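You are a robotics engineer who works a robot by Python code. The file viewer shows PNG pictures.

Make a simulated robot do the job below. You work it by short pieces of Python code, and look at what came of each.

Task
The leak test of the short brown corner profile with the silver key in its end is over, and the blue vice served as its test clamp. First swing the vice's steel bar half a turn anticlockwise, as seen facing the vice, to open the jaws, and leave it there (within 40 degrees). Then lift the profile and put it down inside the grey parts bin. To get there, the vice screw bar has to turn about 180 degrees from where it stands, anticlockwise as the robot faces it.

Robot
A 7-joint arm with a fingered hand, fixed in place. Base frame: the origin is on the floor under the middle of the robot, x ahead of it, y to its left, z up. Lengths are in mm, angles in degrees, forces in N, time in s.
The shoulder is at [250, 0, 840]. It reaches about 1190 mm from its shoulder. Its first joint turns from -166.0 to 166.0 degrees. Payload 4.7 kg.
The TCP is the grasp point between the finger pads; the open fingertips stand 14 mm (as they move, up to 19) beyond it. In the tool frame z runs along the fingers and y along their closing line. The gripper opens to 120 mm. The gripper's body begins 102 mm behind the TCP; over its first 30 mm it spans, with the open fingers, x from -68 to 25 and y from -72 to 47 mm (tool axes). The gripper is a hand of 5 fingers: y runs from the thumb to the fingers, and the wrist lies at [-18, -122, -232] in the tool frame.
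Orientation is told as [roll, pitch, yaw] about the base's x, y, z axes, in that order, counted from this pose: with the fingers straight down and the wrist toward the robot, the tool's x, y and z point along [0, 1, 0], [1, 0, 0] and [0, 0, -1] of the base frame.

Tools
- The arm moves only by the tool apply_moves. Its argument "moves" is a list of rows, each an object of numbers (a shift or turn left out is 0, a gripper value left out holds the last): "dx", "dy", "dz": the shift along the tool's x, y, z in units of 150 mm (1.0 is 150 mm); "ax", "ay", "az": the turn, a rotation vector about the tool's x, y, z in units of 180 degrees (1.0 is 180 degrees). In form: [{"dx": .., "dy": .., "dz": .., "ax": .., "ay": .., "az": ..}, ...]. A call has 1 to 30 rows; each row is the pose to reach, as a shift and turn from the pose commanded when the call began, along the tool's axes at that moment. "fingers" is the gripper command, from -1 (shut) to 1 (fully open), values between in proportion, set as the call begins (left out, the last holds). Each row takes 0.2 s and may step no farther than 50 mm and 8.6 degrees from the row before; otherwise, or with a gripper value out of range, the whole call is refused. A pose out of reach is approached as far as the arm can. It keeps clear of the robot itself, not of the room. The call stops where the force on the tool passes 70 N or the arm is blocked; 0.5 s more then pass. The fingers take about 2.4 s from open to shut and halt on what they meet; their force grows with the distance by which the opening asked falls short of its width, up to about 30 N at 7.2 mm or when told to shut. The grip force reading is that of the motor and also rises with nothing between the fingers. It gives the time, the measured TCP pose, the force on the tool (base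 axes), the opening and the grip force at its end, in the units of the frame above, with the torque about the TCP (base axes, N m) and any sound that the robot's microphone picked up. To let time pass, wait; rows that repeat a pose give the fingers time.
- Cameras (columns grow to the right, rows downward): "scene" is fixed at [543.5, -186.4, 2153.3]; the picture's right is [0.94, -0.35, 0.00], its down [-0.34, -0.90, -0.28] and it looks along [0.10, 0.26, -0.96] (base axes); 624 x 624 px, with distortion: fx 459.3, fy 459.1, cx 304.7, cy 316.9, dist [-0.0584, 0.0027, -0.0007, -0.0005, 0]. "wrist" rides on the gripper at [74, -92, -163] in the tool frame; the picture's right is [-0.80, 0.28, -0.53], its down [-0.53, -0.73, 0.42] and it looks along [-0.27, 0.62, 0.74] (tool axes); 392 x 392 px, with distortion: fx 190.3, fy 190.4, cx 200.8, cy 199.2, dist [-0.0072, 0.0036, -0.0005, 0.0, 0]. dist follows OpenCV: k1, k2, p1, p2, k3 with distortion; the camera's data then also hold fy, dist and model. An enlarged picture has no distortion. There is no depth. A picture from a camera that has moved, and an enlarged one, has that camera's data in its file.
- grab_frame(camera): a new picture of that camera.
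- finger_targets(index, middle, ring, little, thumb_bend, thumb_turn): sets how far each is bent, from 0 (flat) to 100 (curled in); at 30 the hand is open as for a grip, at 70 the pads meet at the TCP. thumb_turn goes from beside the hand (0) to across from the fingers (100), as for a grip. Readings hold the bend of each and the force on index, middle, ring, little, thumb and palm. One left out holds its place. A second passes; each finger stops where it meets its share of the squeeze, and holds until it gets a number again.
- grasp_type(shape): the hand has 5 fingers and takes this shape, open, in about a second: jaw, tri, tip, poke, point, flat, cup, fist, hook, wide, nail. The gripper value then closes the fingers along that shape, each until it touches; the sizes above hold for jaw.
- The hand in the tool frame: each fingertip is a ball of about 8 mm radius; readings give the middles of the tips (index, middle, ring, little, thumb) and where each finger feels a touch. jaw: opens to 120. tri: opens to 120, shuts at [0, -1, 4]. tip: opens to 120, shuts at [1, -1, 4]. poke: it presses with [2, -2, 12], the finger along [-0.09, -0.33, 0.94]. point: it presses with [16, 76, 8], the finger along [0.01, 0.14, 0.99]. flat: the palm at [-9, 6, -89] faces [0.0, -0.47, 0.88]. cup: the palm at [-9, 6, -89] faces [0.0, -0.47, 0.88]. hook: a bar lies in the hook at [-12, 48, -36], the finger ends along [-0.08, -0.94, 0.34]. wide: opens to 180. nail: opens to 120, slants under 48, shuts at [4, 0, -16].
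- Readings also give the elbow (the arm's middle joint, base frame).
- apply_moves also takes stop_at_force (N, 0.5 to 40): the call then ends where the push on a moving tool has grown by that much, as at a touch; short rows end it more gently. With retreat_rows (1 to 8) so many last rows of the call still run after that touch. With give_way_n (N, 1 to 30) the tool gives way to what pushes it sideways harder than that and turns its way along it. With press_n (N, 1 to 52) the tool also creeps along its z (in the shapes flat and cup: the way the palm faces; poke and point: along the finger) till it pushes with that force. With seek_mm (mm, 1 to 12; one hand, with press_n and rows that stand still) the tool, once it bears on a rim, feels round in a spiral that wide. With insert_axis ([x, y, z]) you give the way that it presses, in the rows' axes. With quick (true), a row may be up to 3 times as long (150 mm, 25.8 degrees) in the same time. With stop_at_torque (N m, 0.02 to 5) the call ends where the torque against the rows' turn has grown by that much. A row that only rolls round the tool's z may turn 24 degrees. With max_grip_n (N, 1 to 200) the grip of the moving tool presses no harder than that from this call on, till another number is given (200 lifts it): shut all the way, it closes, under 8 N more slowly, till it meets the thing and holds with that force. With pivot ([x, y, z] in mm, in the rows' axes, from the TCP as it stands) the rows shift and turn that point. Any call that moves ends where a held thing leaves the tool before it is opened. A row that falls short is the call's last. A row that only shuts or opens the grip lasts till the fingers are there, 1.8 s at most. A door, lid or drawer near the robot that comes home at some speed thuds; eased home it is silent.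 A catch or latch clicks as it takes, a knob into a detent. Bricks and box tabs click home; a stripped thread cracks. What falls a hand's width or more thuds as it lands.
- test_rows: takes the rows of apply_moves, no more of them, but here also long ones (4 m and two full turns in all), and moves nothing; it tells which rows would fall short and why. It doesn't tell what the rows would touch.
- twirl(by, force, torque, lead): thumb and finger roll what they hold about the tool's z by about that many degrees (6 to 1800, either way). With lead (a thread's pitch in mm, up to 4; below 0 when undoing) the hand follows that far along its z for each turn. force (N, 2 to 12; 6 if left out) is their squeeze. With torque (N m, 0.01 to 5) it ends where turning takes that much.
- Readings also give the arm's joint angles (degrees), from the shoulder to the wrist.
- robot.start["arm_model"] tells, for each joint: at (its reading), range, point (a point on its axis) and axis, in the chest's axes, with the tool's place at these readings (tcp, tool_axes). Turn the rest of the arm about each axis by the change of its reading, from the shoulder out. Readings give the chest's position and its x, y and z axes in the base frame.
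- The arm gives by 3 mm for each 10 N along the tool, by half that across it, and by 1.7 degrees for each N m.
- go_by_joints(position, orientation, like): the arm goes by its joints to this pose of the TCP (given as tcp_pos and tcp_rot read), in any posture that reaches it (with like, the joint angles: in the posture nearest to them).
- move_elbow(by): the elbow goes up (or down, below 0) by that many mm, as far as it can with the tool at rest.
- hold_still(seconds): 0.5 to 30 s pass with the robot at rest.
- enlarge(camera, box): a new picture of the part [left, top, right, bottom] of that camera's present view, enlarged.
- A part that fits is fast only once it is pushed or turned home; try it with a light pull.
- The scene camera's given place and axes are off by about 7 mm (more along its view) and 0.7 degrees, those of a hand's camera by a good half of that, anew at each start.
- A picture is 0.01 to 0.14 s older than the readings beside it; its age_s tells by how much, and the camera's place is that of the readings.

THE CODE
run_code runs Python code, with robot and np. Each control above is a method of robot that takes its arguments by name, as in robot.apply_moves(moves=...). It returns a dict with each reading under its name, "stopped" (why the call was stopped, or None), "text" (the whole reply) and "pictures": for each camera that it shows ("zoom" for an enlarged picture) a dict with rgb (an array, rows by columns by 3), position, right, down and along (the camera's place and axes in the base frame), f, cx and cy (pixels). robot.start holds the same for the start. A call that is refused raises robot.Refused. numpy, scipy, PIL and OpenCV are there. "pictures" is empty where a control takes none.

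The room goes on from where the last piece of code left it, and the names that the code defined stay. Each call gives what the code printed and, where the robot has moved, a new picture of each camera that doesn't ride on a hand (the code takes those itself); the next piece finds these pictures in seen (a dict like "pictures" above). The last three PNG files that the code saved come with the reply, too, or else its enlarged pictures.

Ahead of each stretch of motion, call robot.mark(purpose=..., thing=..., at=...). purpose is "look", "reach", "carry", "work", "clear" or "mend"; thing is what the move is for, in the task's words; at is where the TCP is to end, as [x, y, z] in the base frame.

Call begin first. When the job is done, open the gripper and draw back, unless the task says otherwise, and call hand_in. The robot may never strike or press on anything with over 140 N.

Request:
begin()

```text
The code runs in /workdir/runs/start0.
time: 0.0
tcp_pos: [522.5, 305.9, 1195.0]
tcp_rot: [0.0, 0.1, 0.0]
wrist_force: [-0.2, 0.1, -0.1]
wrist_torque: [0.04, -0.03, -0.05]
grip_width: 119.5
finger_force: 0.1
shape: jaw
bend: [30.0, 30.0, 30.0, 30.0, 30.0, 97.0]
finger forces: [0.0, 0.1, 0.0, 0.0, 0.0, 0.0]
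fingertips: [[7.2, 68.4, 3.8], [-12.9, 68.2, 5.0], [-33.3, 69.5, 0.3], [-51.1, 66.5, -23.1], [0.5, -69.1, 2.5]]
joint angles: [-62.6, -20.3, 7.9, 93.1, -32.7, 81.7, 62.3]
elbow: [204.4, -83.4, 1315.5]
chest position: [251.0, -0.2, 840.2]
chest axes: [[1.0, 0.0, -0.0001], [0.0, 1.0, 0.0], [0.0001, 0.0, 1.0]]
at 0 s; pictures: scene
```

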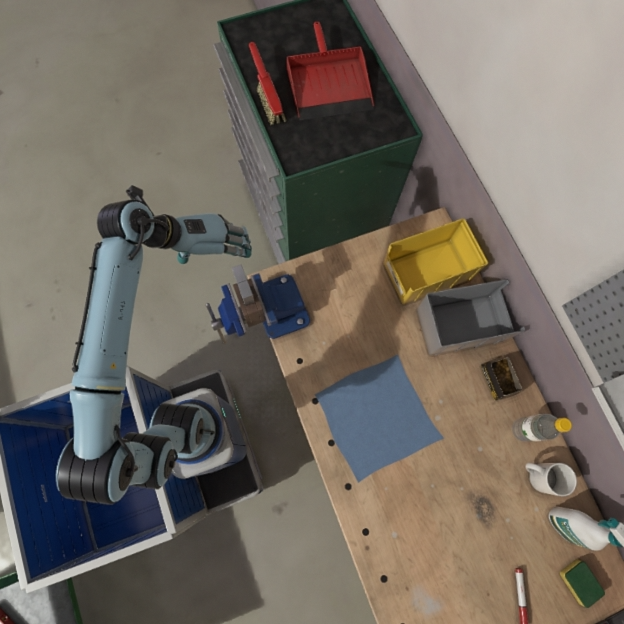

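```python
import numpy as np, cv2
from PIL import Image
s=robot.start
print(s.keys())
print(s['arm_model'])
for k,v in s['pictures'].items():
    print(k,{a:b for a,b in v.items() if a!='rgb'})
z=robot.enlarge(camera='scene',box=[195,245,325,375])
print({a:b for a,b in z['pictures']['zoom'].items() if a!='rgb'})
Z1=z['pictures']['zoom']
Image.fromarray(Z1['rgb']).save('z1.png')
z=robot.enlarge(camera='scene',box=[400,250,540,390]); Z2=z['pictures']['zoom']
Image.fromarray(Z2['rgb']).save('z2.png')
w=robot.grab_frame(camera='wrist'); W0=w['pictures']['wrist']
print({a:b for a,b in W0.items() if a!='rgb'})
Image.fromarray(W0['rgb']).resize((784,784),Image.LANCZOS).save('w0.png')
```

```text
dict_keys(['stopped', 'text', 'time', 'tcp_pos', 'tcp_rot', 'wrist_force', 'wrist_torque', 'grip_width', 'finger_force', 'shape', 'bend', 'finger forces', 'fingertips', 'joint angles', 'elbow', 'chest position', 'chest axes', 'pictures', 'arm_model'])
{'at': [-62.55, -20.29, 7.95, 93.07, -32.67, 81.66, 62.28], 'range': [[-164.0, 164.0], [-84.0, 118.0], [-26.0, 95.0], [2.0, 147.0], [-164.0, 164.0], [-115.0, 115.0], [-172.0, 172.0]], 'point': [[-0.1, 0.0, -159.9], [-0.1, 0.0, 0.1], [-39.0, -75.1, 228.8], [-43.9, -84.4, 476.0], [15.9, 30.7, 540.3], [149.6, 288.2, 587.6], [191.7, 288.2, 531.7]], 'axis': [[0.0001, 0.0, -1.0], [-0.8874, 0.4609, 0.0], [-0.8874, 0.4609, 0.0], [-0.8874, 0.4609, 0.0], [0.4549, 0.8759, 0.1611], [-0.7069, 0.4651, -0.5328], [0.6019, 0.0, -0.7986]], 'slides': [False, False, False, False, False, False, False], 'tcp': [272.1, 306.0, 355.4], 'tool_axes': [[0.0, 1.0, 0.0], [1.0, 0.0, 0.0001], [0.0001, 0.0, -1.0]]}
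scene {'position': array([ 543.5, -186.4, 2153.3]), 'right': array([ 0.9354, -0.3537,  0.    ]), 'down': array([-0.3392, -0.8971, -0.2832]), 'along': array([ 0.1002,  0.2649, -0.9591]), 'f': 459.3, 'cx': 304.7, 'cy': 316.9, 'fy': 459.1, 'dist': array([-0.0584,  0.0027, -0.0007, -0.0005,  0.    ]), 'model': 'radial', 'age_s': 0.091}
wrist {'position': array([ 430.1,  380.2, 1357.2]), 'right': array([ 0.2797, -0.8038,  0.5249]), 'down': array([-0.7324, -0.5322, -0.4248]), 'along': array([ 0.6208, -0.2656, -0.7376]), 'f': 190.3, 'cx': 200.8, 'cy': 199.2, 'fy': 190.4, 'dist': array([-0.0072,  0.0036, -0.0005,  0.    ,  0.    ]), 'model': 'radial', 'age_s': 0.112}
{'position': array([ 543.5, -186.4, 2153.3]), 'right': array([ 0.9354, -0.3537,  0.    ]), 'down': array([-0.3392, -0.8971, -0.2832]), 'along': array([ 0.1002,  0.2649, -0.9591]), 'f': 2194.2, 'cx': 526.4, 'cy': 344.8, 'age_s': 0.091}
{'position': array([ 430.1,  380.2, 1357.2]), 'right': array([ 0.2797, -0.8038,  0.5249]), 'down': array([-0.7324, -0.5322, -0.4248]), 'along': array([ 0.6208, -0.2656, -0.7376]), 'f': 190.3, 'cx': 200.8, 'cy': 199.2, 'fy': 190.4, 'dist': array([-0.0072,  0.0036, -0.0005,  0.    ,  0.    ]), 'model': 'radial', 'age_s': 0.112}
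at 0 s; pictures: z1.png, z2.png, w0.png
```

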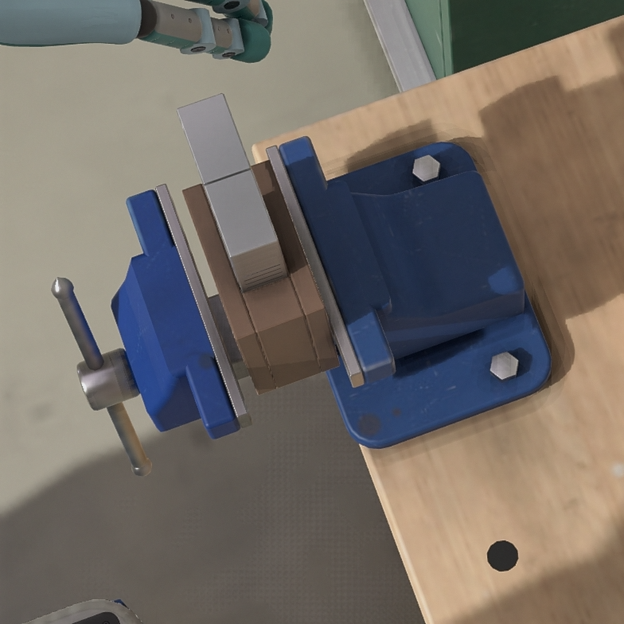

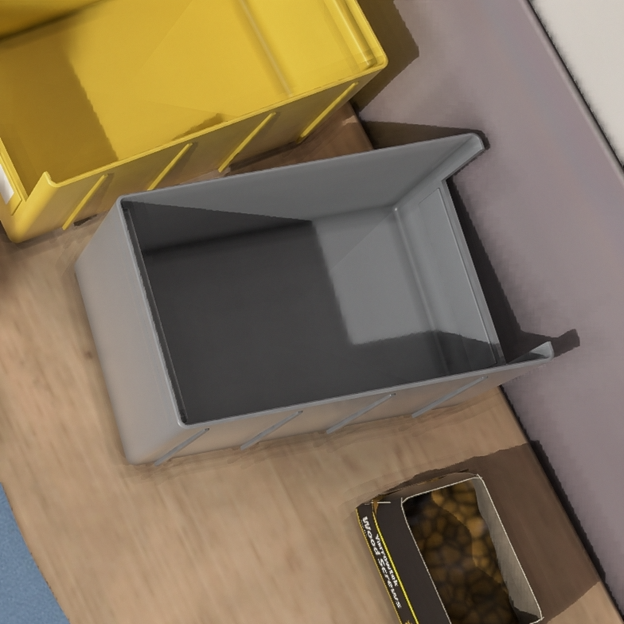

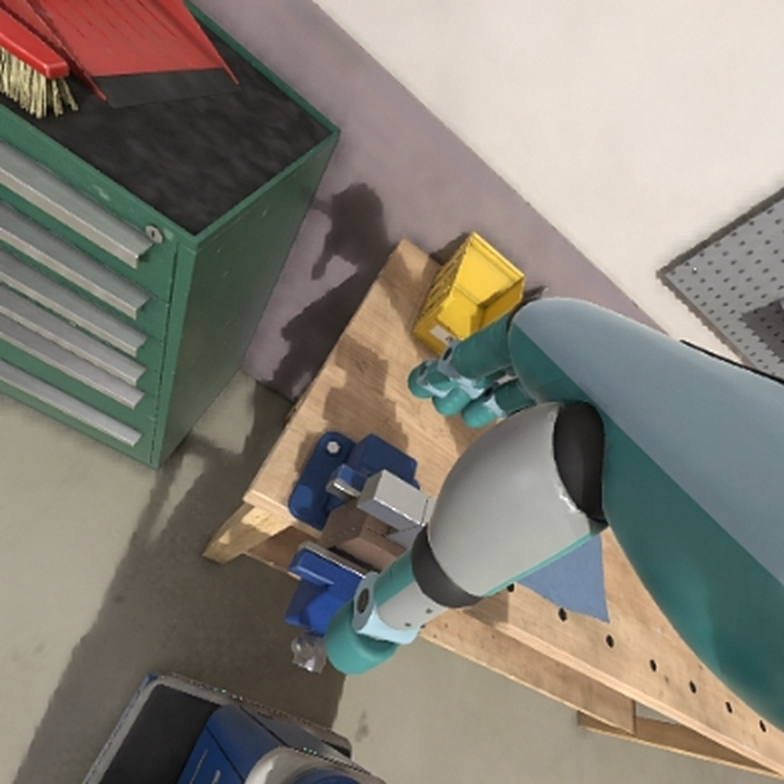

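```python
z=robot.enlarge(camera='wrist',box=[130,200,250,345]); WZ0=z['pictures']['zoom']
print({a:b for a,b in WZ0.items() if a!='rgb'},WZ0['rgb'].shape)
Image.fromarray(WZ0['rgb']).resize((WZ0['rgb'].shape[1]*2,WZ0['rgb'].shape[0]*2),Image.LANCZOS).save('wz0.png')
z=robot.enlarge(camera='scene',box=[200,258,290,348]); Z3=z['pictures']['zoom']
print({a:b for a,b in Z3.items() if a!='rgb'},Z3['rgb'].shape)
Image.fromarray(Z3['rgb']).resize((1248,1248),Image.LANCZOS).save('z3.png')
```

```text
{'position': array([ 430.1,  380.2, 1357.2]), 'right': array([ 0.2797, -0.8038,  0.5249]), 'down': array([-0.7324, -0.5322, -0.4248]), 'along': array([ 0.6208, -0.2656, -0.7376]), 'f': 512.6, 'cx': 225.1, 'cy': -2.3, 'age_s': 0.112} (392, 392, 3)
{'position': array([ 543.5, -186.4, 2153.3]), 'right': array([ 0.9354, -0.3537,  0.    ]), 'down': array([-0.3392, -0.8971, -0.2832]), 'along': array([ 0.1002,  0.2649, -0.9591]), 'f': 3172.7, 'cx': 725.7, 'cy': 408.3, 'age_s': 0.091} (624, 624, 3)
at 0 s; pictures: wz0.png, z3.png
```

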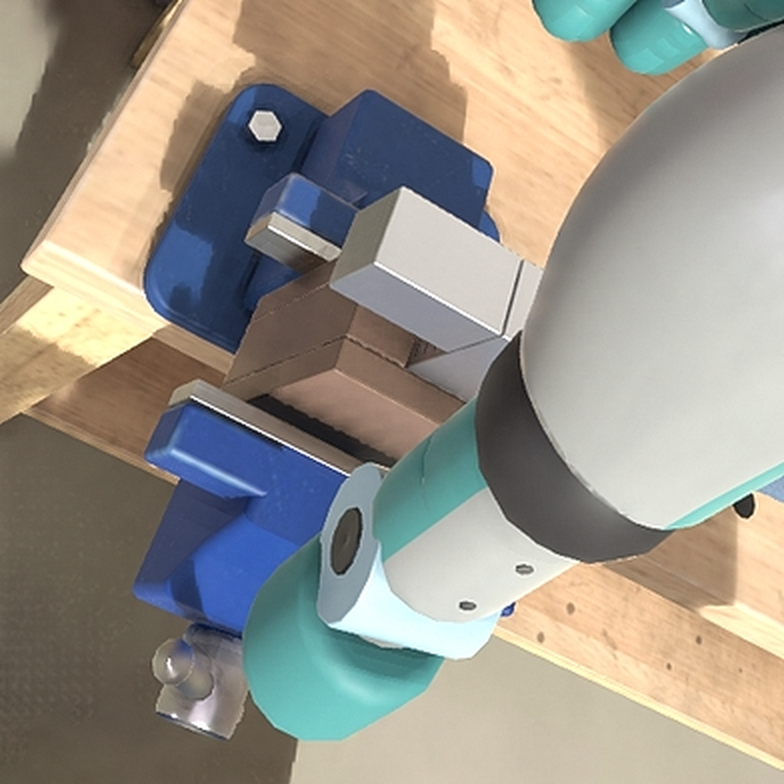

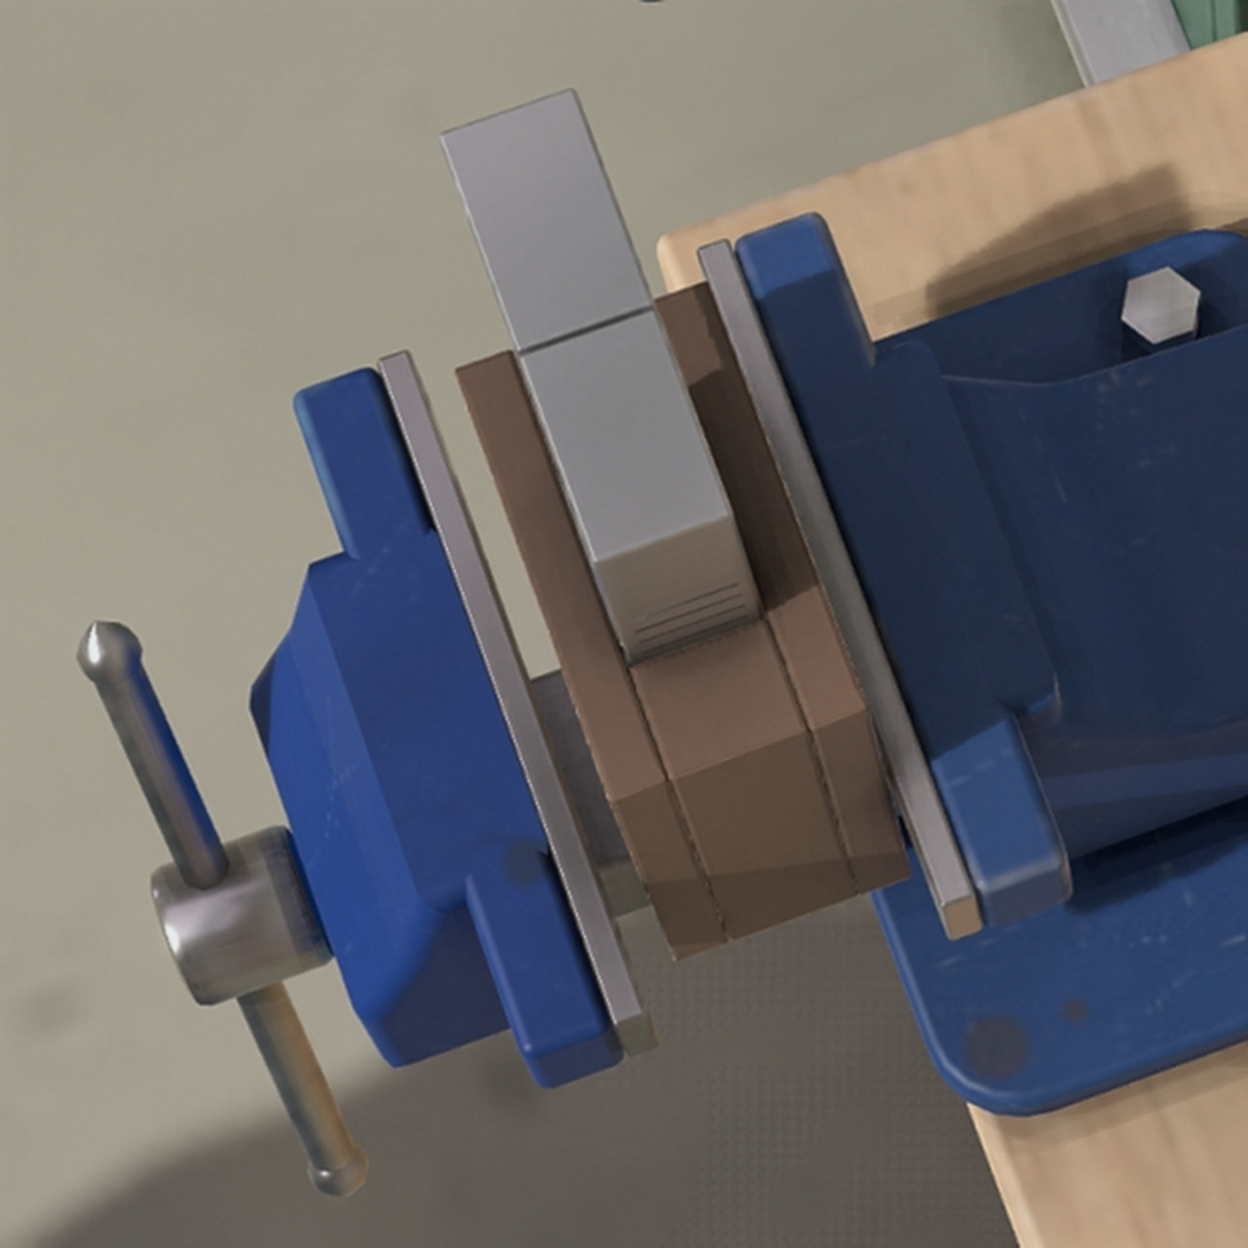

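```python
def ray(P,u,v,scale=1):
    u=(u+0.5)/scale-0.5; v=(v+0.5)/scale-0.5
    if 'dist' in P:
        K=np.array([[P['f'],0,P['cx']],[0,P.get('fy',P['f']),P['cy']],[0,0,1]])
        x,y=cv2.undistortPoints(np.array([[[u,v]]],float),K,np.array(P['dist']))[0,0]
    else:
        x=(u-P['cx'])/P['f']; y=(v-P['cy'])/P['f']
    d=P['along']+x*P['right']+y*P['down']
    return np.array(P['position'],float),d/np.linalg.norm(d)
def tri(*rays):
    A=np.zeros((3,3));b=np.zeros(3)
    for o,d in rays:
        M=np.eye(3)-np.outer(d,d);A+=M;b+=M@o
    p=np.linalg.solve(A,b)
    return p,[float(np.round(np.linalg.norm(np.cross(p-o,d)),1)) for o,d in rays]
def onz(r,z):
    o,d=r; return o+d*(z-o[2])/d[2]
def onplane(r,p0,n):
    o,d=r; return o+d*(np.dot(np.array(p0)-o,n)/np.dot(d,n))
def proj(P,p,scale=1):
    q=np.array(p,float)-P['position']
    x=q@P['right']/(q@P['along']); y=q@P['down']/(q@P['along'])
    if 'dist' in P:
        k1,k2,p1,p2,k3=P['dist']; r2=x*x+y*y; f=1+k1*r2+k2*r2*r2
        x,y=x*f+2*p1*x*y+p2*(r2+2*x*x), y*f+p1*(r2+2*y*y)+2*p2*x*y
    return (np.array([P['cx']+P['f']*x,P['cy']+P.get('fy',P['f'])*y])+0.5)*scale-0.5
pts={'key++':((575,89),(403,186)),'key-+':((442,133),(374,261)),'key-seam':((521,353),(503,335)),'key+seam':((653,308),(521,260)),
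'bolt':((1161,305),(265,124)),'ball':((109,652),(174,662)),'bench':((660,240),(24,265)),'mj-':((380,358),(188,394)),'mj+':((408,351),(200,379)),
'fj-':((699,248),(267,225)),'brown-+':((456,371),(346,336))}
np.set_printoptions(precision=1,suppress=True)
for k,(a,b) in pts.items():
    print(k,*tri(ray(Z3,*a,2),ray(WZ0,*b,2)))
```

```text
key++ [ 559.5  283.9 1116.3] [6.1, 6.1]
key-+ [ 535.5  284.2 1116. ] [6.6, 6.6]
key-seam [ 535.8  240.3 1114.3] [6.6, 6.6]
key+seam [ 559.5  240.5 1113.8] [6.2, 6.2]
bolt [660.5 284.4 919.1] [6.9, 6.9]
ball [443.6 255.9 998.3] [8.2, 8.2]
bench [565.8 347.2 882.8] [3.3, 3.3]
mj- [ 510.2  289.5 1014.9] [7.7, 7.7]
mj+ [ 515.5  288.3 1016.7] [7.6, 7.6]
fj- [ 573.   288.9 1017.4] [6.8, 6.8]
brown-+ [ 527.7  263.4 1066.6] [12.0, 12.0]
at 0 s; pictures: none, as the robot has not moved
```

```python
from scipy.spatial.transform import Rotation as Rot
R0=np.array([[0,1,0],[1,0,0],[0,0,-1.]]).T
def Rof(rpy): return Rot.from_euler('xyz',rpy,degrees=True).as_matrix()@R0
def rpyof(R): return Rot.from_matrix(R@R0.T).as_euler('xyz',degrees=True)
tp=np.array(s['tcp_pos']);Rt=Rof(s['tcp_rot'])
tips=[tp+Rt@np.array(t) for t in s['fingertips']]
print(tips)
z=robot.enlarge(camera='scene',box=[165,195,265,295]); Z4=z['pictures']['zoom']
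im=cv2.resize(Z4['rgb'],None,fx=2,fy=2,interpolation=cv2.INTER_CUBIC)
for t in tips:
    u=proj(Z4,t,2); r=8*Z4['f']*2/((t-Z4['position'])@Z4['along'])
    cv2.circle(im,tuple(int(x) for x in u),int(r),(255,0,0),1)
Image.fromarray(im).save('a.png')
z=robot.enlarge(camera='wrist',box=[140,160,320,340]); WZ1=z['pictures']['zoom']
im=cv2.resize(WZ1['rgb'],None,fx=3,fy=3,interpolation=cv2.INTER_CUBIC)
for t in tips:
    u=proj(WZ1,t,3); r=8*WZ1['f']*3/((t-WZ1['position'])@WZ1['along'])
    cv2.circle(im,tuple(int(x) for x in u),int(r),(255,0,0),1)
Image.fromarray(im).save('b.png')
```

```text
[array([ 590.9,  313.1, 1191.1]), array([ 590.7,  293. , 1189.9]), array([ 592. ,  272.6, 1194.6]), array([ 589. ,  254.8, 1218. ]), array([ 453.4,  306.4, 1192.6])]
at 0 s; pictures: a.png, b.png
```

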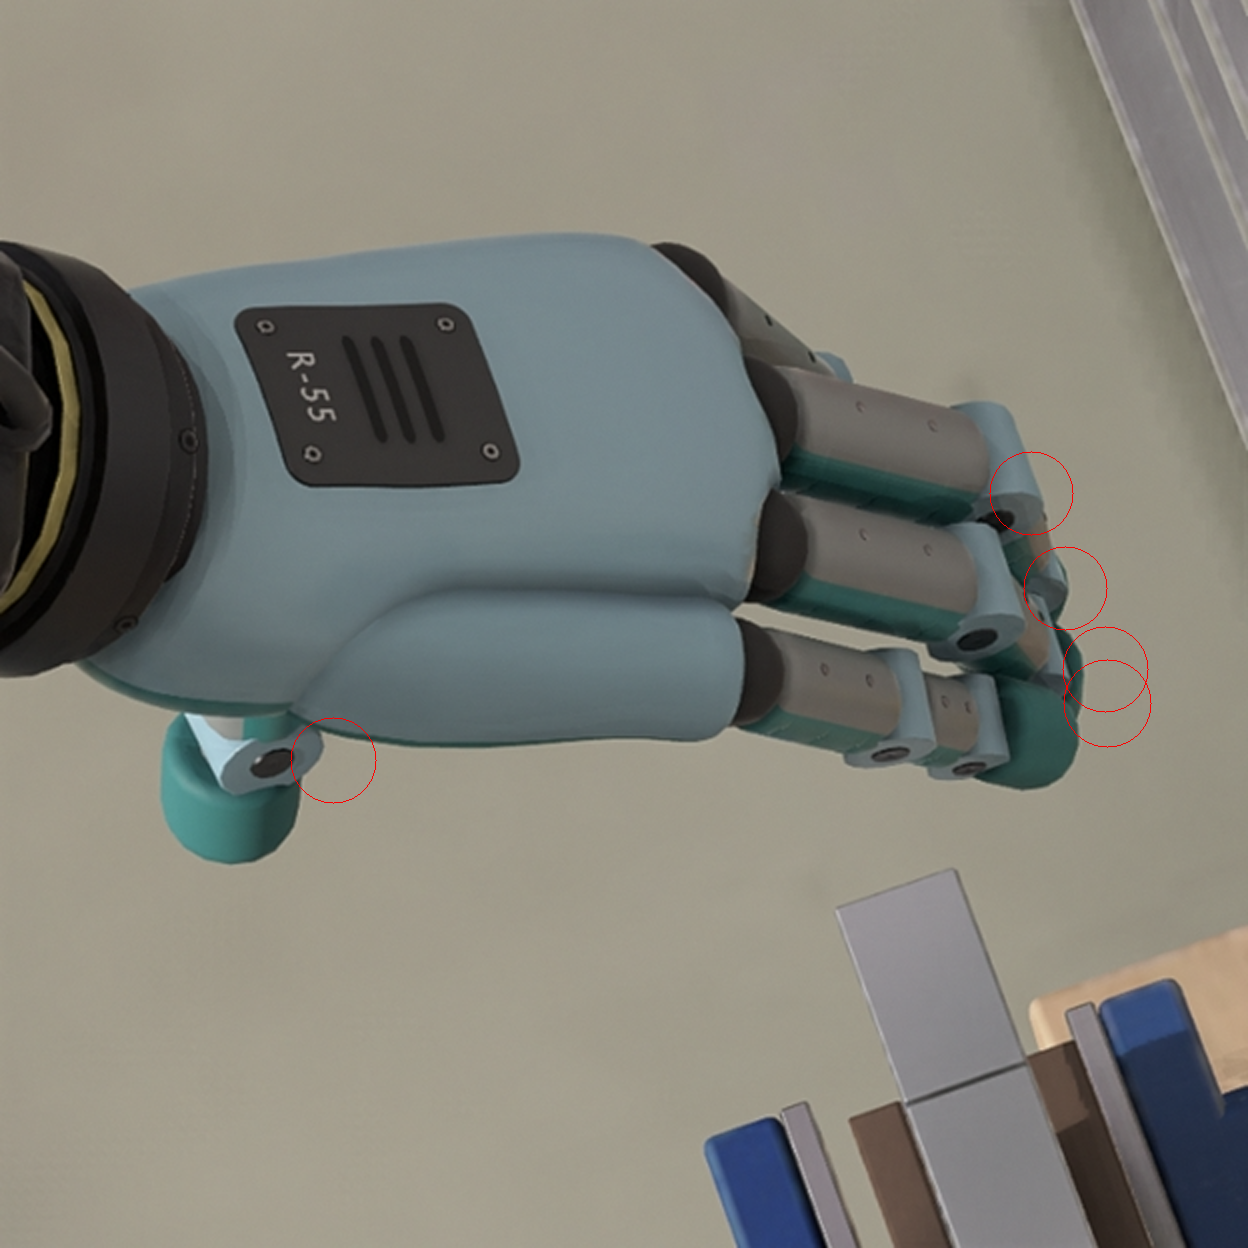

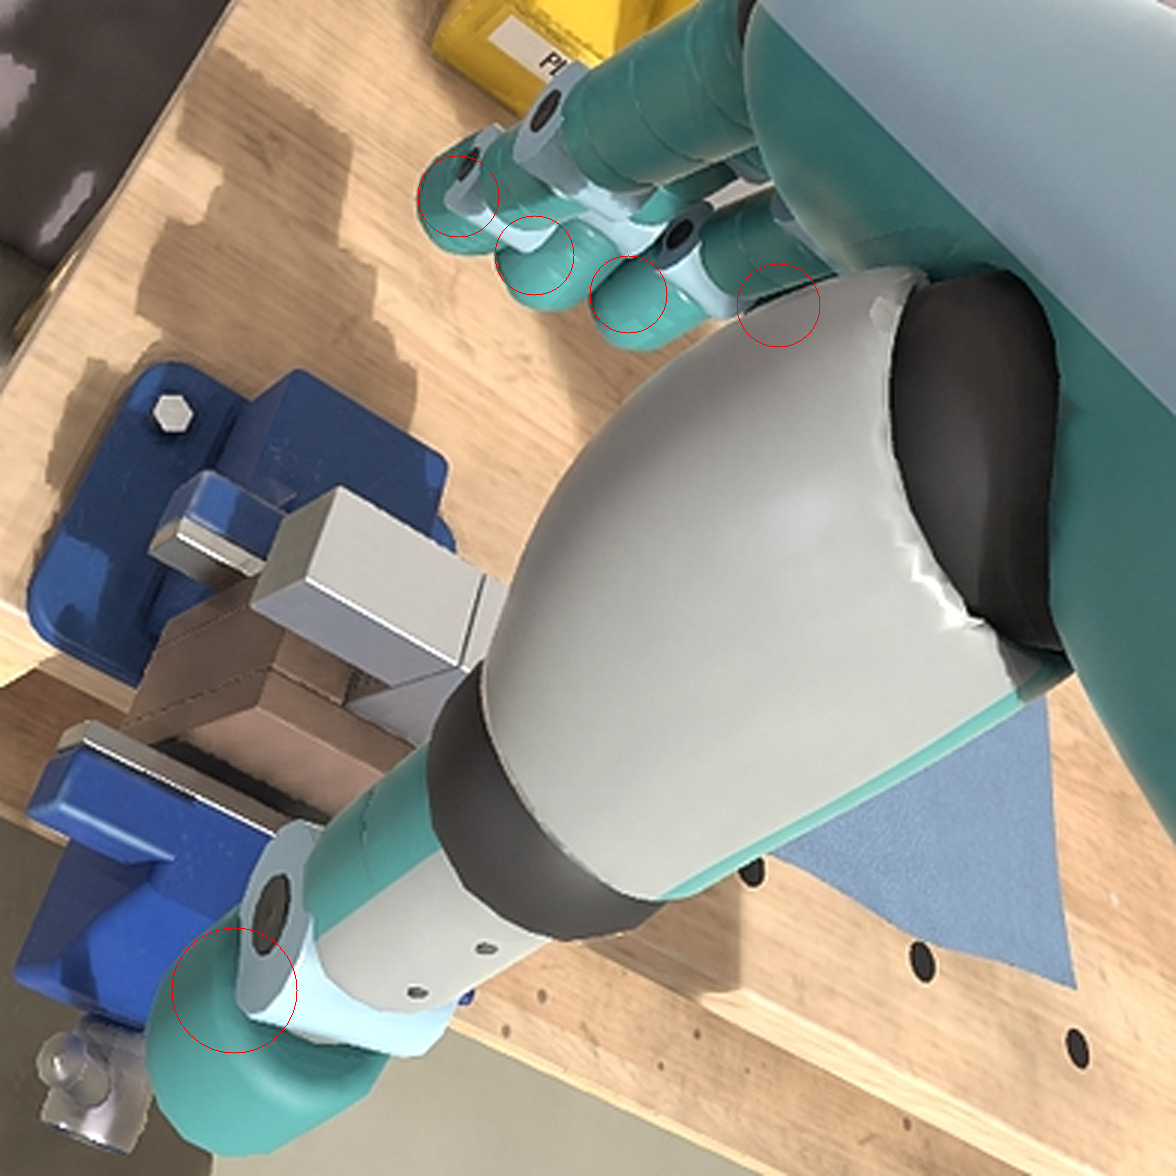

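```python
from scipy.optimize import least_squares
# observations: (picture, kind, tool rotation, u, v, scale)
def corr(P,kind,x,Rt=None):
    Q=dict(P)
    C=np.array([P['right'],P['down'],P['along']]).T
    d=x[:6] if kind=='s' else x[6:12]
    C2=C@Rot.from_rotvec(np.radians(d[3:])).as_matrix()
    Q['position']=np.array(P['position'])+C@d[:3]
    Q['right'],Q['down'],Q['along']=C2.T
    return Q
obs={}
def add(name,P,kind,u,v,sc,sig=2.): obs.setdefault(name,[]).append((P,kind,u,v,sc,sig))
for k,(a,b) in pts.items():
    if k in('brown-+',): continue
    sg=6 if k in('bench','mj-','mj+','fj-') else 2
    add(k,Z3,'s',*a,2,sg); add(k,WZ0,'w',*b,2,sg)
known={}
def addk(name,p,P,kind,u,v,sc,sig): known[name]=np.array(p); add(name,P,kind,u,v,sc,sig)
addk('th0',tips[4],Z4,'s',238,797,2,15); addk('li0',tips[3],Z4,'s',1032,738,2,12)
addk('ix0',tips[0],WZ1,'w',466,205,3,10); addk('mi0',tips[1],WZ1,'w',543,263,3,10); addk('ri0',tips[2],WZ1,'w',637,302,3,10)
def bundle(verbose=True):
    global X,PT
    names=[k for k in obs if k not in known and len(obs[k])>1]
    p0=[tri(*[ray(o[0],o[2],o[3],o[4]) for o in obs[k]])[0] for k in names]
    def res(x):
        r=[x[:2]/6,x[2:3]/10,x[3:6]/0.5,x[6:9]/3,x[9:12]/0.3]
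        for k in obs:
            if k in known: p=known[k]
            elif k in names: i=names.index(k); p=x[12+3*i:15+3*i]
            else: continue
            for P,kind,u,v,sc,sig in obs[k]:
                r.append((proj(corr(P,kind,x),p,sc)-[u,v])/sig)
        return np.concatenate(r)
    o=least_squares(res,np.concatenate([np.zeros(12)]+p0),loss='soft_l1')
    X=o.x[:12]; PT={k:o.x[12+3*i:15+3*i] for i,k in enumerate(names)}
    if verbose:
        print(np.round(X,2).tolist(),o.cost)
        for k in obs:
            p=known.get(k,PT.get(k))
            if p is not None: print(k,p,[ (proj(corr(P,kind,X),p,sc)-[u,v]).round().tolist() for P,kind,u,v,sc,sig in obs[k]])
bundle()
S=lambda P:corr(P,'s',X)
Wc=lambda P:corr(P,'w',X)
print(S(Z3)['position'])
zj=PT['mj-'][2]
for n,uv in {'mj-a':(380,358),'mj-b':(613,1022),'mj+b':(641,1014),'fj-a':(699,248),'fj-b':(943,903)}.items(): print(n,onz(ray(S(Z3),*uv,2),zj))
print('brown',tri(ray(S(Z3),456,371,2),ray(Wc(WZ0),346,336,2)))
xb=PT['ball'][0]
for n,uv in {'ball2':(338,1166),'hubmid':(222,925),'barin':(207,870)}.items(): print(n,onplane(ray(S(Z3),*uv,2),[xb,0,0],[1,0,0]),ray(S(Z3),*uv,2)[1].round(3).tolist())
```

```text
[2.32, -1.49, 2.96, 0.26, 0.62, 0.08, -1.16, -1.43, 0.48, 0.02, -0.05, -0.03] 4.254613265276702
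key++ [ 571.1  285.1 1107.5] [[-0.0, 0.0], [-0.0, -0.0]]
key-+ [ 546.4  285.5 1107.5] [[0.0, -0.0], [0.0, 1.0]]
key-seam [ 546.2  240.9 1107.8] [[-0.0, 0.0], [0.0, -0.0]]
key+seam [ 570.5  241.  1106.8] [[-0.0, 0.0], [-0.0, -1.0]]
bolt [675.2 286.7 904.2] [[0.0, -0.0], [0.0, 1.0]]
ball [453.  257.7 992.9] [[0.0, -0.0], [-0.0, 0.0]]
bench [582.1 354.  864.7] [[-2.0, 2.0], [-0.0, -19.0]]
mj- [ 520.6  291.6 1005. ] [[0.0, -0.0], [-0.0, 1.0]]
mj+ [ 526.1  290.4 1006.6] [[0.0, -0.0], [-0.0, 1.0]]
fj- [ 585.2  291.  1005.8] [[0.0, -0.0], [0.0, 0.0]]
th0 [ 453.4  306.4 1192.6] [[13.0, -4.0]]
li0 [ 589.   254.8 1218. ] [[-2.0, -2.0]]
ix0 [ 590.9  313.1 1191.1] [[-0.0, -0.0]]
mi0 [ 590.7  293.  1189.9] [[-1.0, 0.0]]
ri0 [ 592.   272.6 1194.6] [[-1.0, 0.0]]
[ 546.5 -185.1 2150.9]
mj-a [ 520.6  291.5 1005. ]
mj-b [ 519.8  150.5 1005. ]
mj+b [ 525.2  150.1 1005. ]
fj-a [ 585.3  291.3 1005. ]
fj-b [ 585.1  150.4 1005. ]
brown (array([ 538.4,  264.7, 1057.8]), [5.0, 5.0])
ball2 [453.  183.4 861.3] [-0.07, 0.274, -0.959]
hubmid [453.  213.6 946.4] [-0.073, 0.313, -0.947]
barin [453.  228.4 937.5] [-0.073, 0.322, -0.944]
at 0 s; pictures: none, as the robot has not moved
```

```python
for n,(a,b) in {'front+':((252,700),(135,590)),'top+':((310,565),(247,513)),'wing+':((297,395),(150,457))}.items():
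    print(n,tri(ray(S(Z3),*a,2),ray(Wc(WZ0),*b,2)))
for n,uv,z in [('hubface',(155,880),927),('hubface2',(203,1003),927),('hubback',(283,828),927),('hubback2',(332,957),927),('bodylow-',(395,1065),900),('bodylow-',(395,1065),920),('top-',(430,905),990)]:
    print(n,onz(ray(S(Z3),*uv,2),z))
print('brown wrist',onplane(ray(Wc(WZ0),346,336,2),[534,0,0],[1,0,0]))
am=s['arm_model']; C0=np.array(s['chest position'])
AX=np.array(am['axis']);AX/=np.linalg.norm(AX,axis=1)[:,None];PN=np.array(am['point']);Q0=np.array(am['at']);RNG=np.array(am['range'])
def fk(q):
    R=np.eye(3);t=np.zeros(3);js=[]
    for i in range(7):
        js.append(R@PN[i]+t+C0)
        Ri=Rot.from_rotvec(AX[i]*np.radians(q[i]-Q0[i])).as_matrix()
        t=t+R@(PN[i]-Ri@PN[i]);R=R@Ri
    return R@np.array(am['tcp'])+t+C0,R@np.array(am['tool_axes']).T,js
def ik(p,R,q0):
    def r(q):
        a,b,_=fk(q)
        return np.concatenate([a-p,Rot.from_matrix(b@R.T).as_rotvec()*300,(q-q0)*0.02])
    o=least_squares(r,np.clip(q0,RNG[:,0]+.1,RNG[:,1]-.1),bounds=(RNG[:,0],RNG[:,1]))
    return o.x,np.linalg.norm(o.fun[:6])
HUB=np.array([453,220.7,927.])
tipT=np.array([18,125,-25.])
for pitch,yaw in [(-18,0),(-18,-20),(-10,-20),(-25,-30)]:
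    R=Rof([0,pitch,yaw]);q=Q0.copy();print(pitch,yaw,R@np.array([0,.88,.47]))
    for th in (5,60,105,150,196):
        tip=HUB+[7,58*np.sin(np.radians(th)),58*np.cos(np.radians(th))]
        q,e=ik(tip-R@tipT,R,q); js=fk(q)[2]
        print('  ',th,q,round(e,1),'elbow',js[3],'wrist',js[5])
z=robot.enlarge(camera='scene',box=[0,340,280,620]); Z5=z['pictures']['zoom']
Image.fromarray(Z5['rgb']).save('a.png')
```

```text
front+ (array([471.9, 261. , 932.2]), [0.0, 0.0])
top+ (array([ 495.7,  256.8, 1004.1]), [0.8, 0.8])
wing+ (array([501.9, 292.9, 996.8]), [1.2, 1.2])
hubface [441.8 233.7 927. ]
hubface2 [443. 206. 927.]
hubback [469.1 235.  927. ]
hubback2 [470.  205.9 927. ]
bodylow- [473.1 188.3 900. ]
bodylow- [474.3 182.4 920. ]
top- [494.4 188.9 990. ]
brown wrist [ 534.   276.  1082.2]
-18 0 [ 1.   0.  -0.2]
   5 [-115.4  -42.7   26.3  133.6  -47.8   92.9  126.4] 0.0 elbow [ 333.9 -174.9 1265.2] wrist [ 160.6  190.  1105.4]
   60 [-111.   -36.7   30.4  130.3  -50.1   85.6  129. ] 0.0 elbow [ 297.6 -121.9 1282.7] wrist [ 160.6  235.2 1076.6]
   105 [-110.5  -34.7   34.7  131.1  -51.    80.8  134.3] 0.0 elbow [ 284.7  -90.5 1284.5] wrist [ 160.6  240.9 1032.6]
   150 [-112.9  -36.5   37.5  135.1  -50.3   78.9  139.4] 0.0 elbow [ 289.   -90.5 1279.3] wrist [160.6 213.9 997.4]
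   196 [-118.1  -41.5   36.   140.8  -46.8   82.1  141.3] 0.0 elbow [ 317.9 -125.6 1269.7] wrist [160.6 168.9 991.8]
-18 -20 [ 0.9 -0.3 -0.2]
   5 [-106.   -29.8   28.6  122.9  -41.8   96.2  136.2] 0.0 elbow [ 273.9  -80.5 1296.5] wrist [ 166.4  294.5 1105.4]
   60 [-104.   -23.5   31.2  118.8  -42.8   91.5  138.2] 0.0 elbow [ 256.4  -22.  1299.7] wrist [ 166.4  339.7 1076.6]
   105 [-103.7  -21.3   34.7  119.3  -43.    86.8  142.3] 0.0 elbow [ 248.7    9.  1294.8] wrist [ 166.4  345.5 1032.6]
   150 [-104.8  -22.8   37.5  123.2  -42.6   83.5  146.4] 0.0 elbow [ 248.7    8.1 1290. ] wrist [166.4 318.5 997.3]
   196 [-107.2  -27.8   37.5  129.   -41.    84.   148.1] 0.0 elbow [ 259.9  -29.2 1289. ] wrist [166.4 273.5 991.8]
-10 -20 [ 0.9 -0.3 -0.3]
   5 [-102.9  -31.5   25.1  122.2  -38.    93.6  130.7] 0.0 elbow [ 276.1 -109.9 1295.1] wrist [ 184.9  287.8 1145.9]
   60 [-101.2  -25.5   27.7  118.7  -38.7   88.6  132.7] 0.0 elbow [ 261.3  -52.5 1302.2] wrist [ 184.9  333.  1117.1]
   105 [-101.   -23.8   31.   119.8  -39.1   83.7  136.5] 0.0 elbow [ 255.7  -24.9 1299.8] wrist [ 184.9  338.8 1073.1]
   150 [-101.9  -25.8   33.6  124.2  -39.    80.3  140.2] 0.0 elbow [ 257.3  -30.5 1295.5] wrist [ 184.9  311.8 1037.8]
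   196 [-103.9  -31.1   33.3  129.9  -37.9   81.1  141.5] 0.0 elbow [ 268.7  -72.1 1291. ] wrist [ 184.9  266.8 1032.3]
-25 -30 [ 0.9 -0.5 -0.1]
   5 [-102.7  -21.9   31.7  118.1  -41.3  100.7  143.8] 0.0 elbow [ 252.7   -7.9 1299.5] wrist [ 172.   350.7 1068. ]
   60 [-101.3  -15.4   33.6  113.3  -42.    97.2  145.4] 0.0 elbow [ 240.8   50.6 1293.7] wrist [ 172.   395.9 1039.2]
   105 [-101.1  -12.7   36.7  113.2  -41.8   92.9  149.2] 0.0 elbow [ 234.6   82.8 1283.5] wrist [172.  401.7 995.2]
   150 [-101.9  -13.8   39.7  116.7  -41.1   89.1  153.1] 0.0 elbow [ 233.1   84.7 1277.7] wrist [172.  374.7 960. ]
   196 [-103.4  -18.5   40.5  122.5  -39.9   88.3  155. ] 0.0 elbow [ 238.5   51.7 1281.6] wrist [172.  329.7 954.4]
at 0 s; pictures: a.png
```

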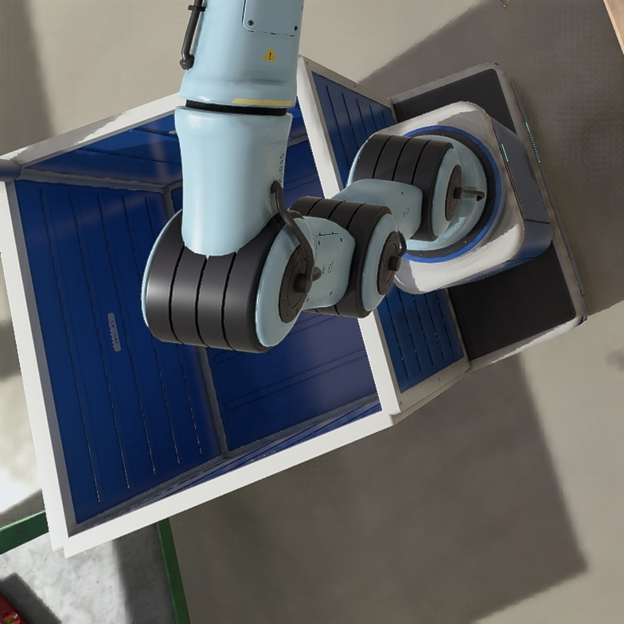

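```python
from scipy.spatial.transform import Slerp
CMD=[np.array(s['tcp_pos'],float),Rof(s['tcp_rot'])]
def rows(poses,base=None):
    p0,Rb=base or CMD
    out=[]
    for p,R in poses:
        d=Rb.T@(p-p0)/150; a=Rot.from_matrix(Rb.T@R).as_rotvec()/np.pi
        out.append(dict(dx=float(d[0]),dy=float(d[1]),dz=float(d[2]),ax=float(a[0]),ay=float(a[1]),az=float(a[2])))
    return out
def show(r):
    for k in ('stopped','time','tcp_pos','tcp_rot','wrist_force','wrist_torque','grip_width','finger_force','bend','finger forces','fingertips','joint angles','elbow'):
        print(k,r.get(k))
    for k in r:
        if k not in s and k not in('pictures',): print(k,r[k])
def go(poses,**kw):
    global LAST
    r=robot.apply_moves(moves=rows(poses),**kw); LAST=r
    if r['stopped']: CMD[:]=[np.array(r['tcp_pos'],float),Rof(r['tcp_rot'])]
    else: CMD[:]=[poses[-1][0].copy(),poses[-1][1].copy()]
    return r
def bez(P,t):
    P=[np.array(p,float) for p in P]
    while len(P)>1: P=[a*(1-t)+b*t for a,b in zip(P,P[1:])]
    return P[0]
def ease(n,a=0.25):
    t=(np.arange(n)+0.5)/n; v=np.minimum(1,np.minimum(t,1-t)/a+0.15); c=np.cumsum(v); return c/c[-1]
def curve(P,Ra,Rb,n,off=np.zeros(3),rf=lambda t:t):
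    T=np.linspace(0,1,400); B=np.array([bez(P,t) for t in T]); L=np.r_[0,np.cumsum(np.linalg.norm(np.diff(B,axis=0),axis=1))]; L/=L[-1]
    sl=Slerp([0,1],Rot.from_matrix([Ra,Rb])); out=[]
    for e in ease(n):
        e=min(e,1.0); R=sl(float(np.clip(rf(e),0,1))).as_matrix(); out.append((bez(P,np.interp(e,L,T))-R@off,R))
    return out
def steps(poses,base=None):
    ps=[tuple(base or CMD)]+list(poses)
    return max(np.linalg.norm(a[0]-b[0]) for a,b in zip(ps,ps[1:])),max(np.degrees(Rot.from_matrix(a[1].T@b[1]).magnitude()) for a,b in zip(ps,ps[1:]))
def arc(th,r,x): return np.array([x,HUB[1]+r*np.sin(np.radians(th)),HUB[2]+r*np.cos(np.radians(th))])
RA=Rof([0,-14,0])
def Rsw(th): 
    f=np.clip((th-30)/166,0,1); return Rof([0,-14-4*f,-15*f])
tip0=CMD[0]+CMD[1]@tipT
app=curve([tip0,[470,290,1225],[395,235,1110],arc(8,60,420)],CMD[1],RA,13,tipT)
print(steps(app))
for p,R in app: print(p+R@tipT, p+R@np.array([0,-69,2]))
sw=[(arc(th,60,459)-Rsw(th)@tipT,Rsw(th)) for th in np.linspace(8,196,12)]
print(robot.test_rows(moves=rows(app+sw))['text'])
for zz in (700,800): print([onz(ray(S(Z5),*uv),zz) for uv in [(303,58),(397,420),(65,553)]])
sc=s['pictures']['scene']
print('cab',tri(ray(S(sc),286,177),ray(Wc(W0),193,240,2)),tri(ray(S(sc),421,135),ray(Wc(W0),339,130,2)))
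```

```text
(np.float64(39.52598942082379), np.float64(1.3215573179524185))
[ 636.5  321.7 1220. ] [ 442.6  303.7 1191.9]
[ 614.2  317.  1219.3] [ 420.8  299.  1188.6]
[ 581.2  309.2 1215.6] [ 388.5  291.2 1180.7]
[ 546.3  299.5 1207.3] [ 354.5  281.5 1168. ]
[ 513.4  288.9 1194. ] [ 322.4  270.9 1150.3]
[ 483.4  277.5 1175.4] [ 293.5  259.5 1127.3]
[ 457.7  265.9 1151.2] [ 269.   247.9 1098.8]
[ 437.5  254.8 1122.2] [ 250.   236.8 1065.4]
[ 423.6  244.9 1089.2] [ 237.5  226.9 1028.1]
[ 416.4  237.  1053.7] [231.8 219.  988.3]
[ 415.7  231.9 1020. ] [232.4 213.9 950.7]
[418.  229.7 997.5] [235.8 211.7 925.7]
[420.  229.1 986.4] [238.3 211.1 913.3]
every row is in reach
fingertips at the last pose, as now bent (base frame): [[413.0, 205.0, 824.0], [408.0, 186.0, 823.0], [402.0, 167.0, 828.0], [389.0, 152.0, 849.0], [285.0, 232.0, 783.0]]
[array([127.4, 259.4, 700. ]), array([ 119.9, -274.4,  700. ]), array([-332.6, -271.4,  700. ])]
[array([156.3, 228.8, 800. ]), array([ 149.3, -268.2,  800. ]), array([-272. , -265.5,  800. ])]
cab (array([788.4, 568.1, 965.1]), [1.5, 1.5]) (array([1230.9,  561.9,  972.8]), [0.2, 0.2])
at 0 s; pictures: scene
```

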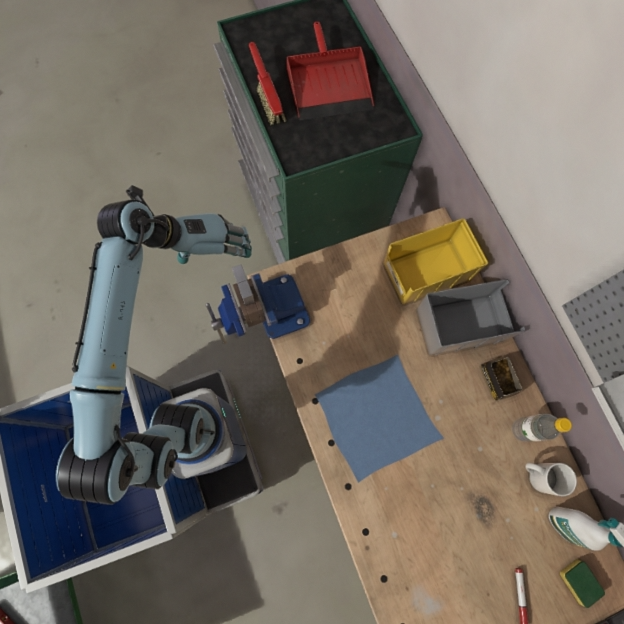

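```python
robot.mark(purpose='reach',thing="vice's steel bar",at=[float(v) for v in app[-1][0].round()])
r=robot.finger_targets(index=0,middle=90,ring=90,little=90); show(r)
tipT=np.array(r['fingertips'][0],float)
tip0=CMD[0]+CMD[1]@tipT
app=curve([tip0,[470,290,1225],[395,235,1110],arc(8,60,422)],CMD[1],RA,13,tipT)
print(steps(app),app[-1][0])
assert np.linalg.norm(tipT-[18,125,-25])<25
r=go(app); show(r); print(r['pictures'].keys())
W1=robot.grab_frame(camera='wrist')['pictures']['wrist']
Image.fromarray(W1['rgb']).resize((1176,1176),Image.LANCZOS).save('w1.png')
Z6=robot.enlarge(camera='scene',box=[170,258,280,368])['pictures']['zoom']
Image.fromarray(Z6['rgb']).resize((1248,1248),Image.LANCZOS).save('z6.png')
```

```text
stopped None
time 1.5
tcp_pos [522.5, 305.8, 1195.0]
tcp_rot [0.0, 0.1, 0.0]
wrist_force [-0.1, -0.1, 0.5]
wrist_torque [0.01, 0.01, -0.02]
grip_width 145.7
finger_force 0.2
bend [16.0, 75.0, 74.0, 72.0, 32.0, 97.0]
finger forces [0.0, 0.0, 0.1, 0.0, 0.1, 0.0]
fingertips [[10.6, 90.4, -7.6], [-12.6, 2.5, -10.8], [-32.0, 1.7, -9.0], [-46.7, 4.6, -15.9], [-0.2, -69.9, 2.3]]
joint angles [-62.6, -20.3, 7.9, 93.1, -32.7, 81.7, 62.3]
elbow [204.4, -83.4, 1315.5]
mean force [-0.1, 0.03, 0.16]
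(np.float64(35.555599842421096), np.float64(1.3215573179524185)) [336.1 218.5 957.2]
Traceback (most recent call last):
  File "code8", line 8, in <module>
    assert np.linalg.norm(tipT-[18,125,-25])<25
           ^^^^^^^^^^^^^^^^^^^^^^^^^^^^^^^^^^^^
AssertionError
at 2 s; pictures: scene
```

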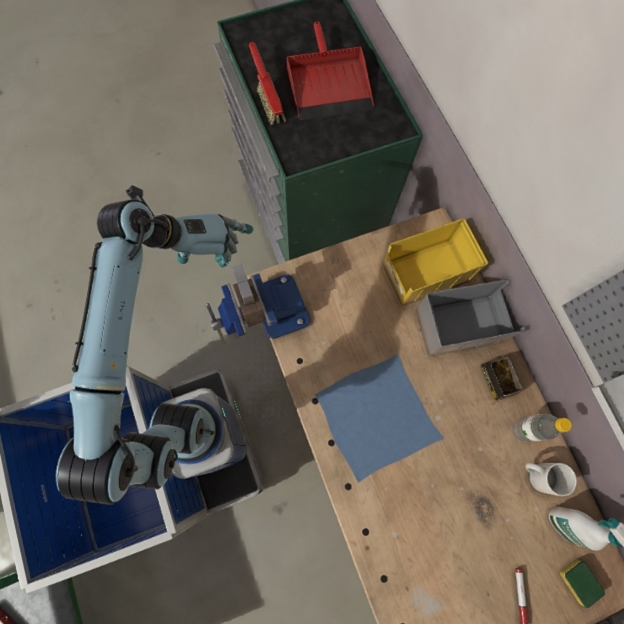

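```python
tipT=np.array([18,125,-25.])
tip0=CMD[0]+CMD[1]@tipT
app=curve([tip0,[470,290,1225],[395,235,1110],arc(8,60,425)],CMD[1],RA,13,tipT)
robot.mark(purpose='reach',thing="vice's steel bar",at=[float(v) for v in app[-1][0].round()])
r=go(app); show(r); print(r['pictures'].keys())
W1=robot.grab_frame(camera='wrist')['pictures']['wrist']
Image.fromarray(W1['rgb']).resize((1176,1176),Image.LANCZOS).save('w1.png')
Z6=robot.enlarge(camera='scene',box=[170,258,280,368])['pictures']['zoom']
Image.fromarray(Z6['rgb']).resize((1248,1248),Image.LANCZOS).save('z6.png')
```

```text
stopped None
time 4.8
tcp_pos [311.7, 211.2, 928.9]
tcp_rot [0.0, -13.8, 0.0]
wrist_force [-0.1, -0.9, 0.2]
wrist_torque [-0.03, 0.03, 0.02]
grip_width 175.4
finger_force 0.0
bend [0.0, 90.0, 90.0, 90.0, 30.0, 97.0]
finger forces [0.0, 0.1, 0.1, 0.0, 0.0, 0.0]
fingertips [[15.5, 117.4, -31.9], [-10.7, -17.4, -46.2], [-28.0, -20.8, -52.0], [-41.1, -18.2, -57.8], [-0.2, -69.9, 2.3]]
joint angles [-120.2, -40.8, 25.0, 130.9, -42.2, 94.9, 128.3]
elbow [345.3, -159.9, 1271.4]
joints allow a turn about the tool's z of [60.0, -70.0]
dict_keys([])
at 5 s; pictures: scene, w1.png, z6.png
```

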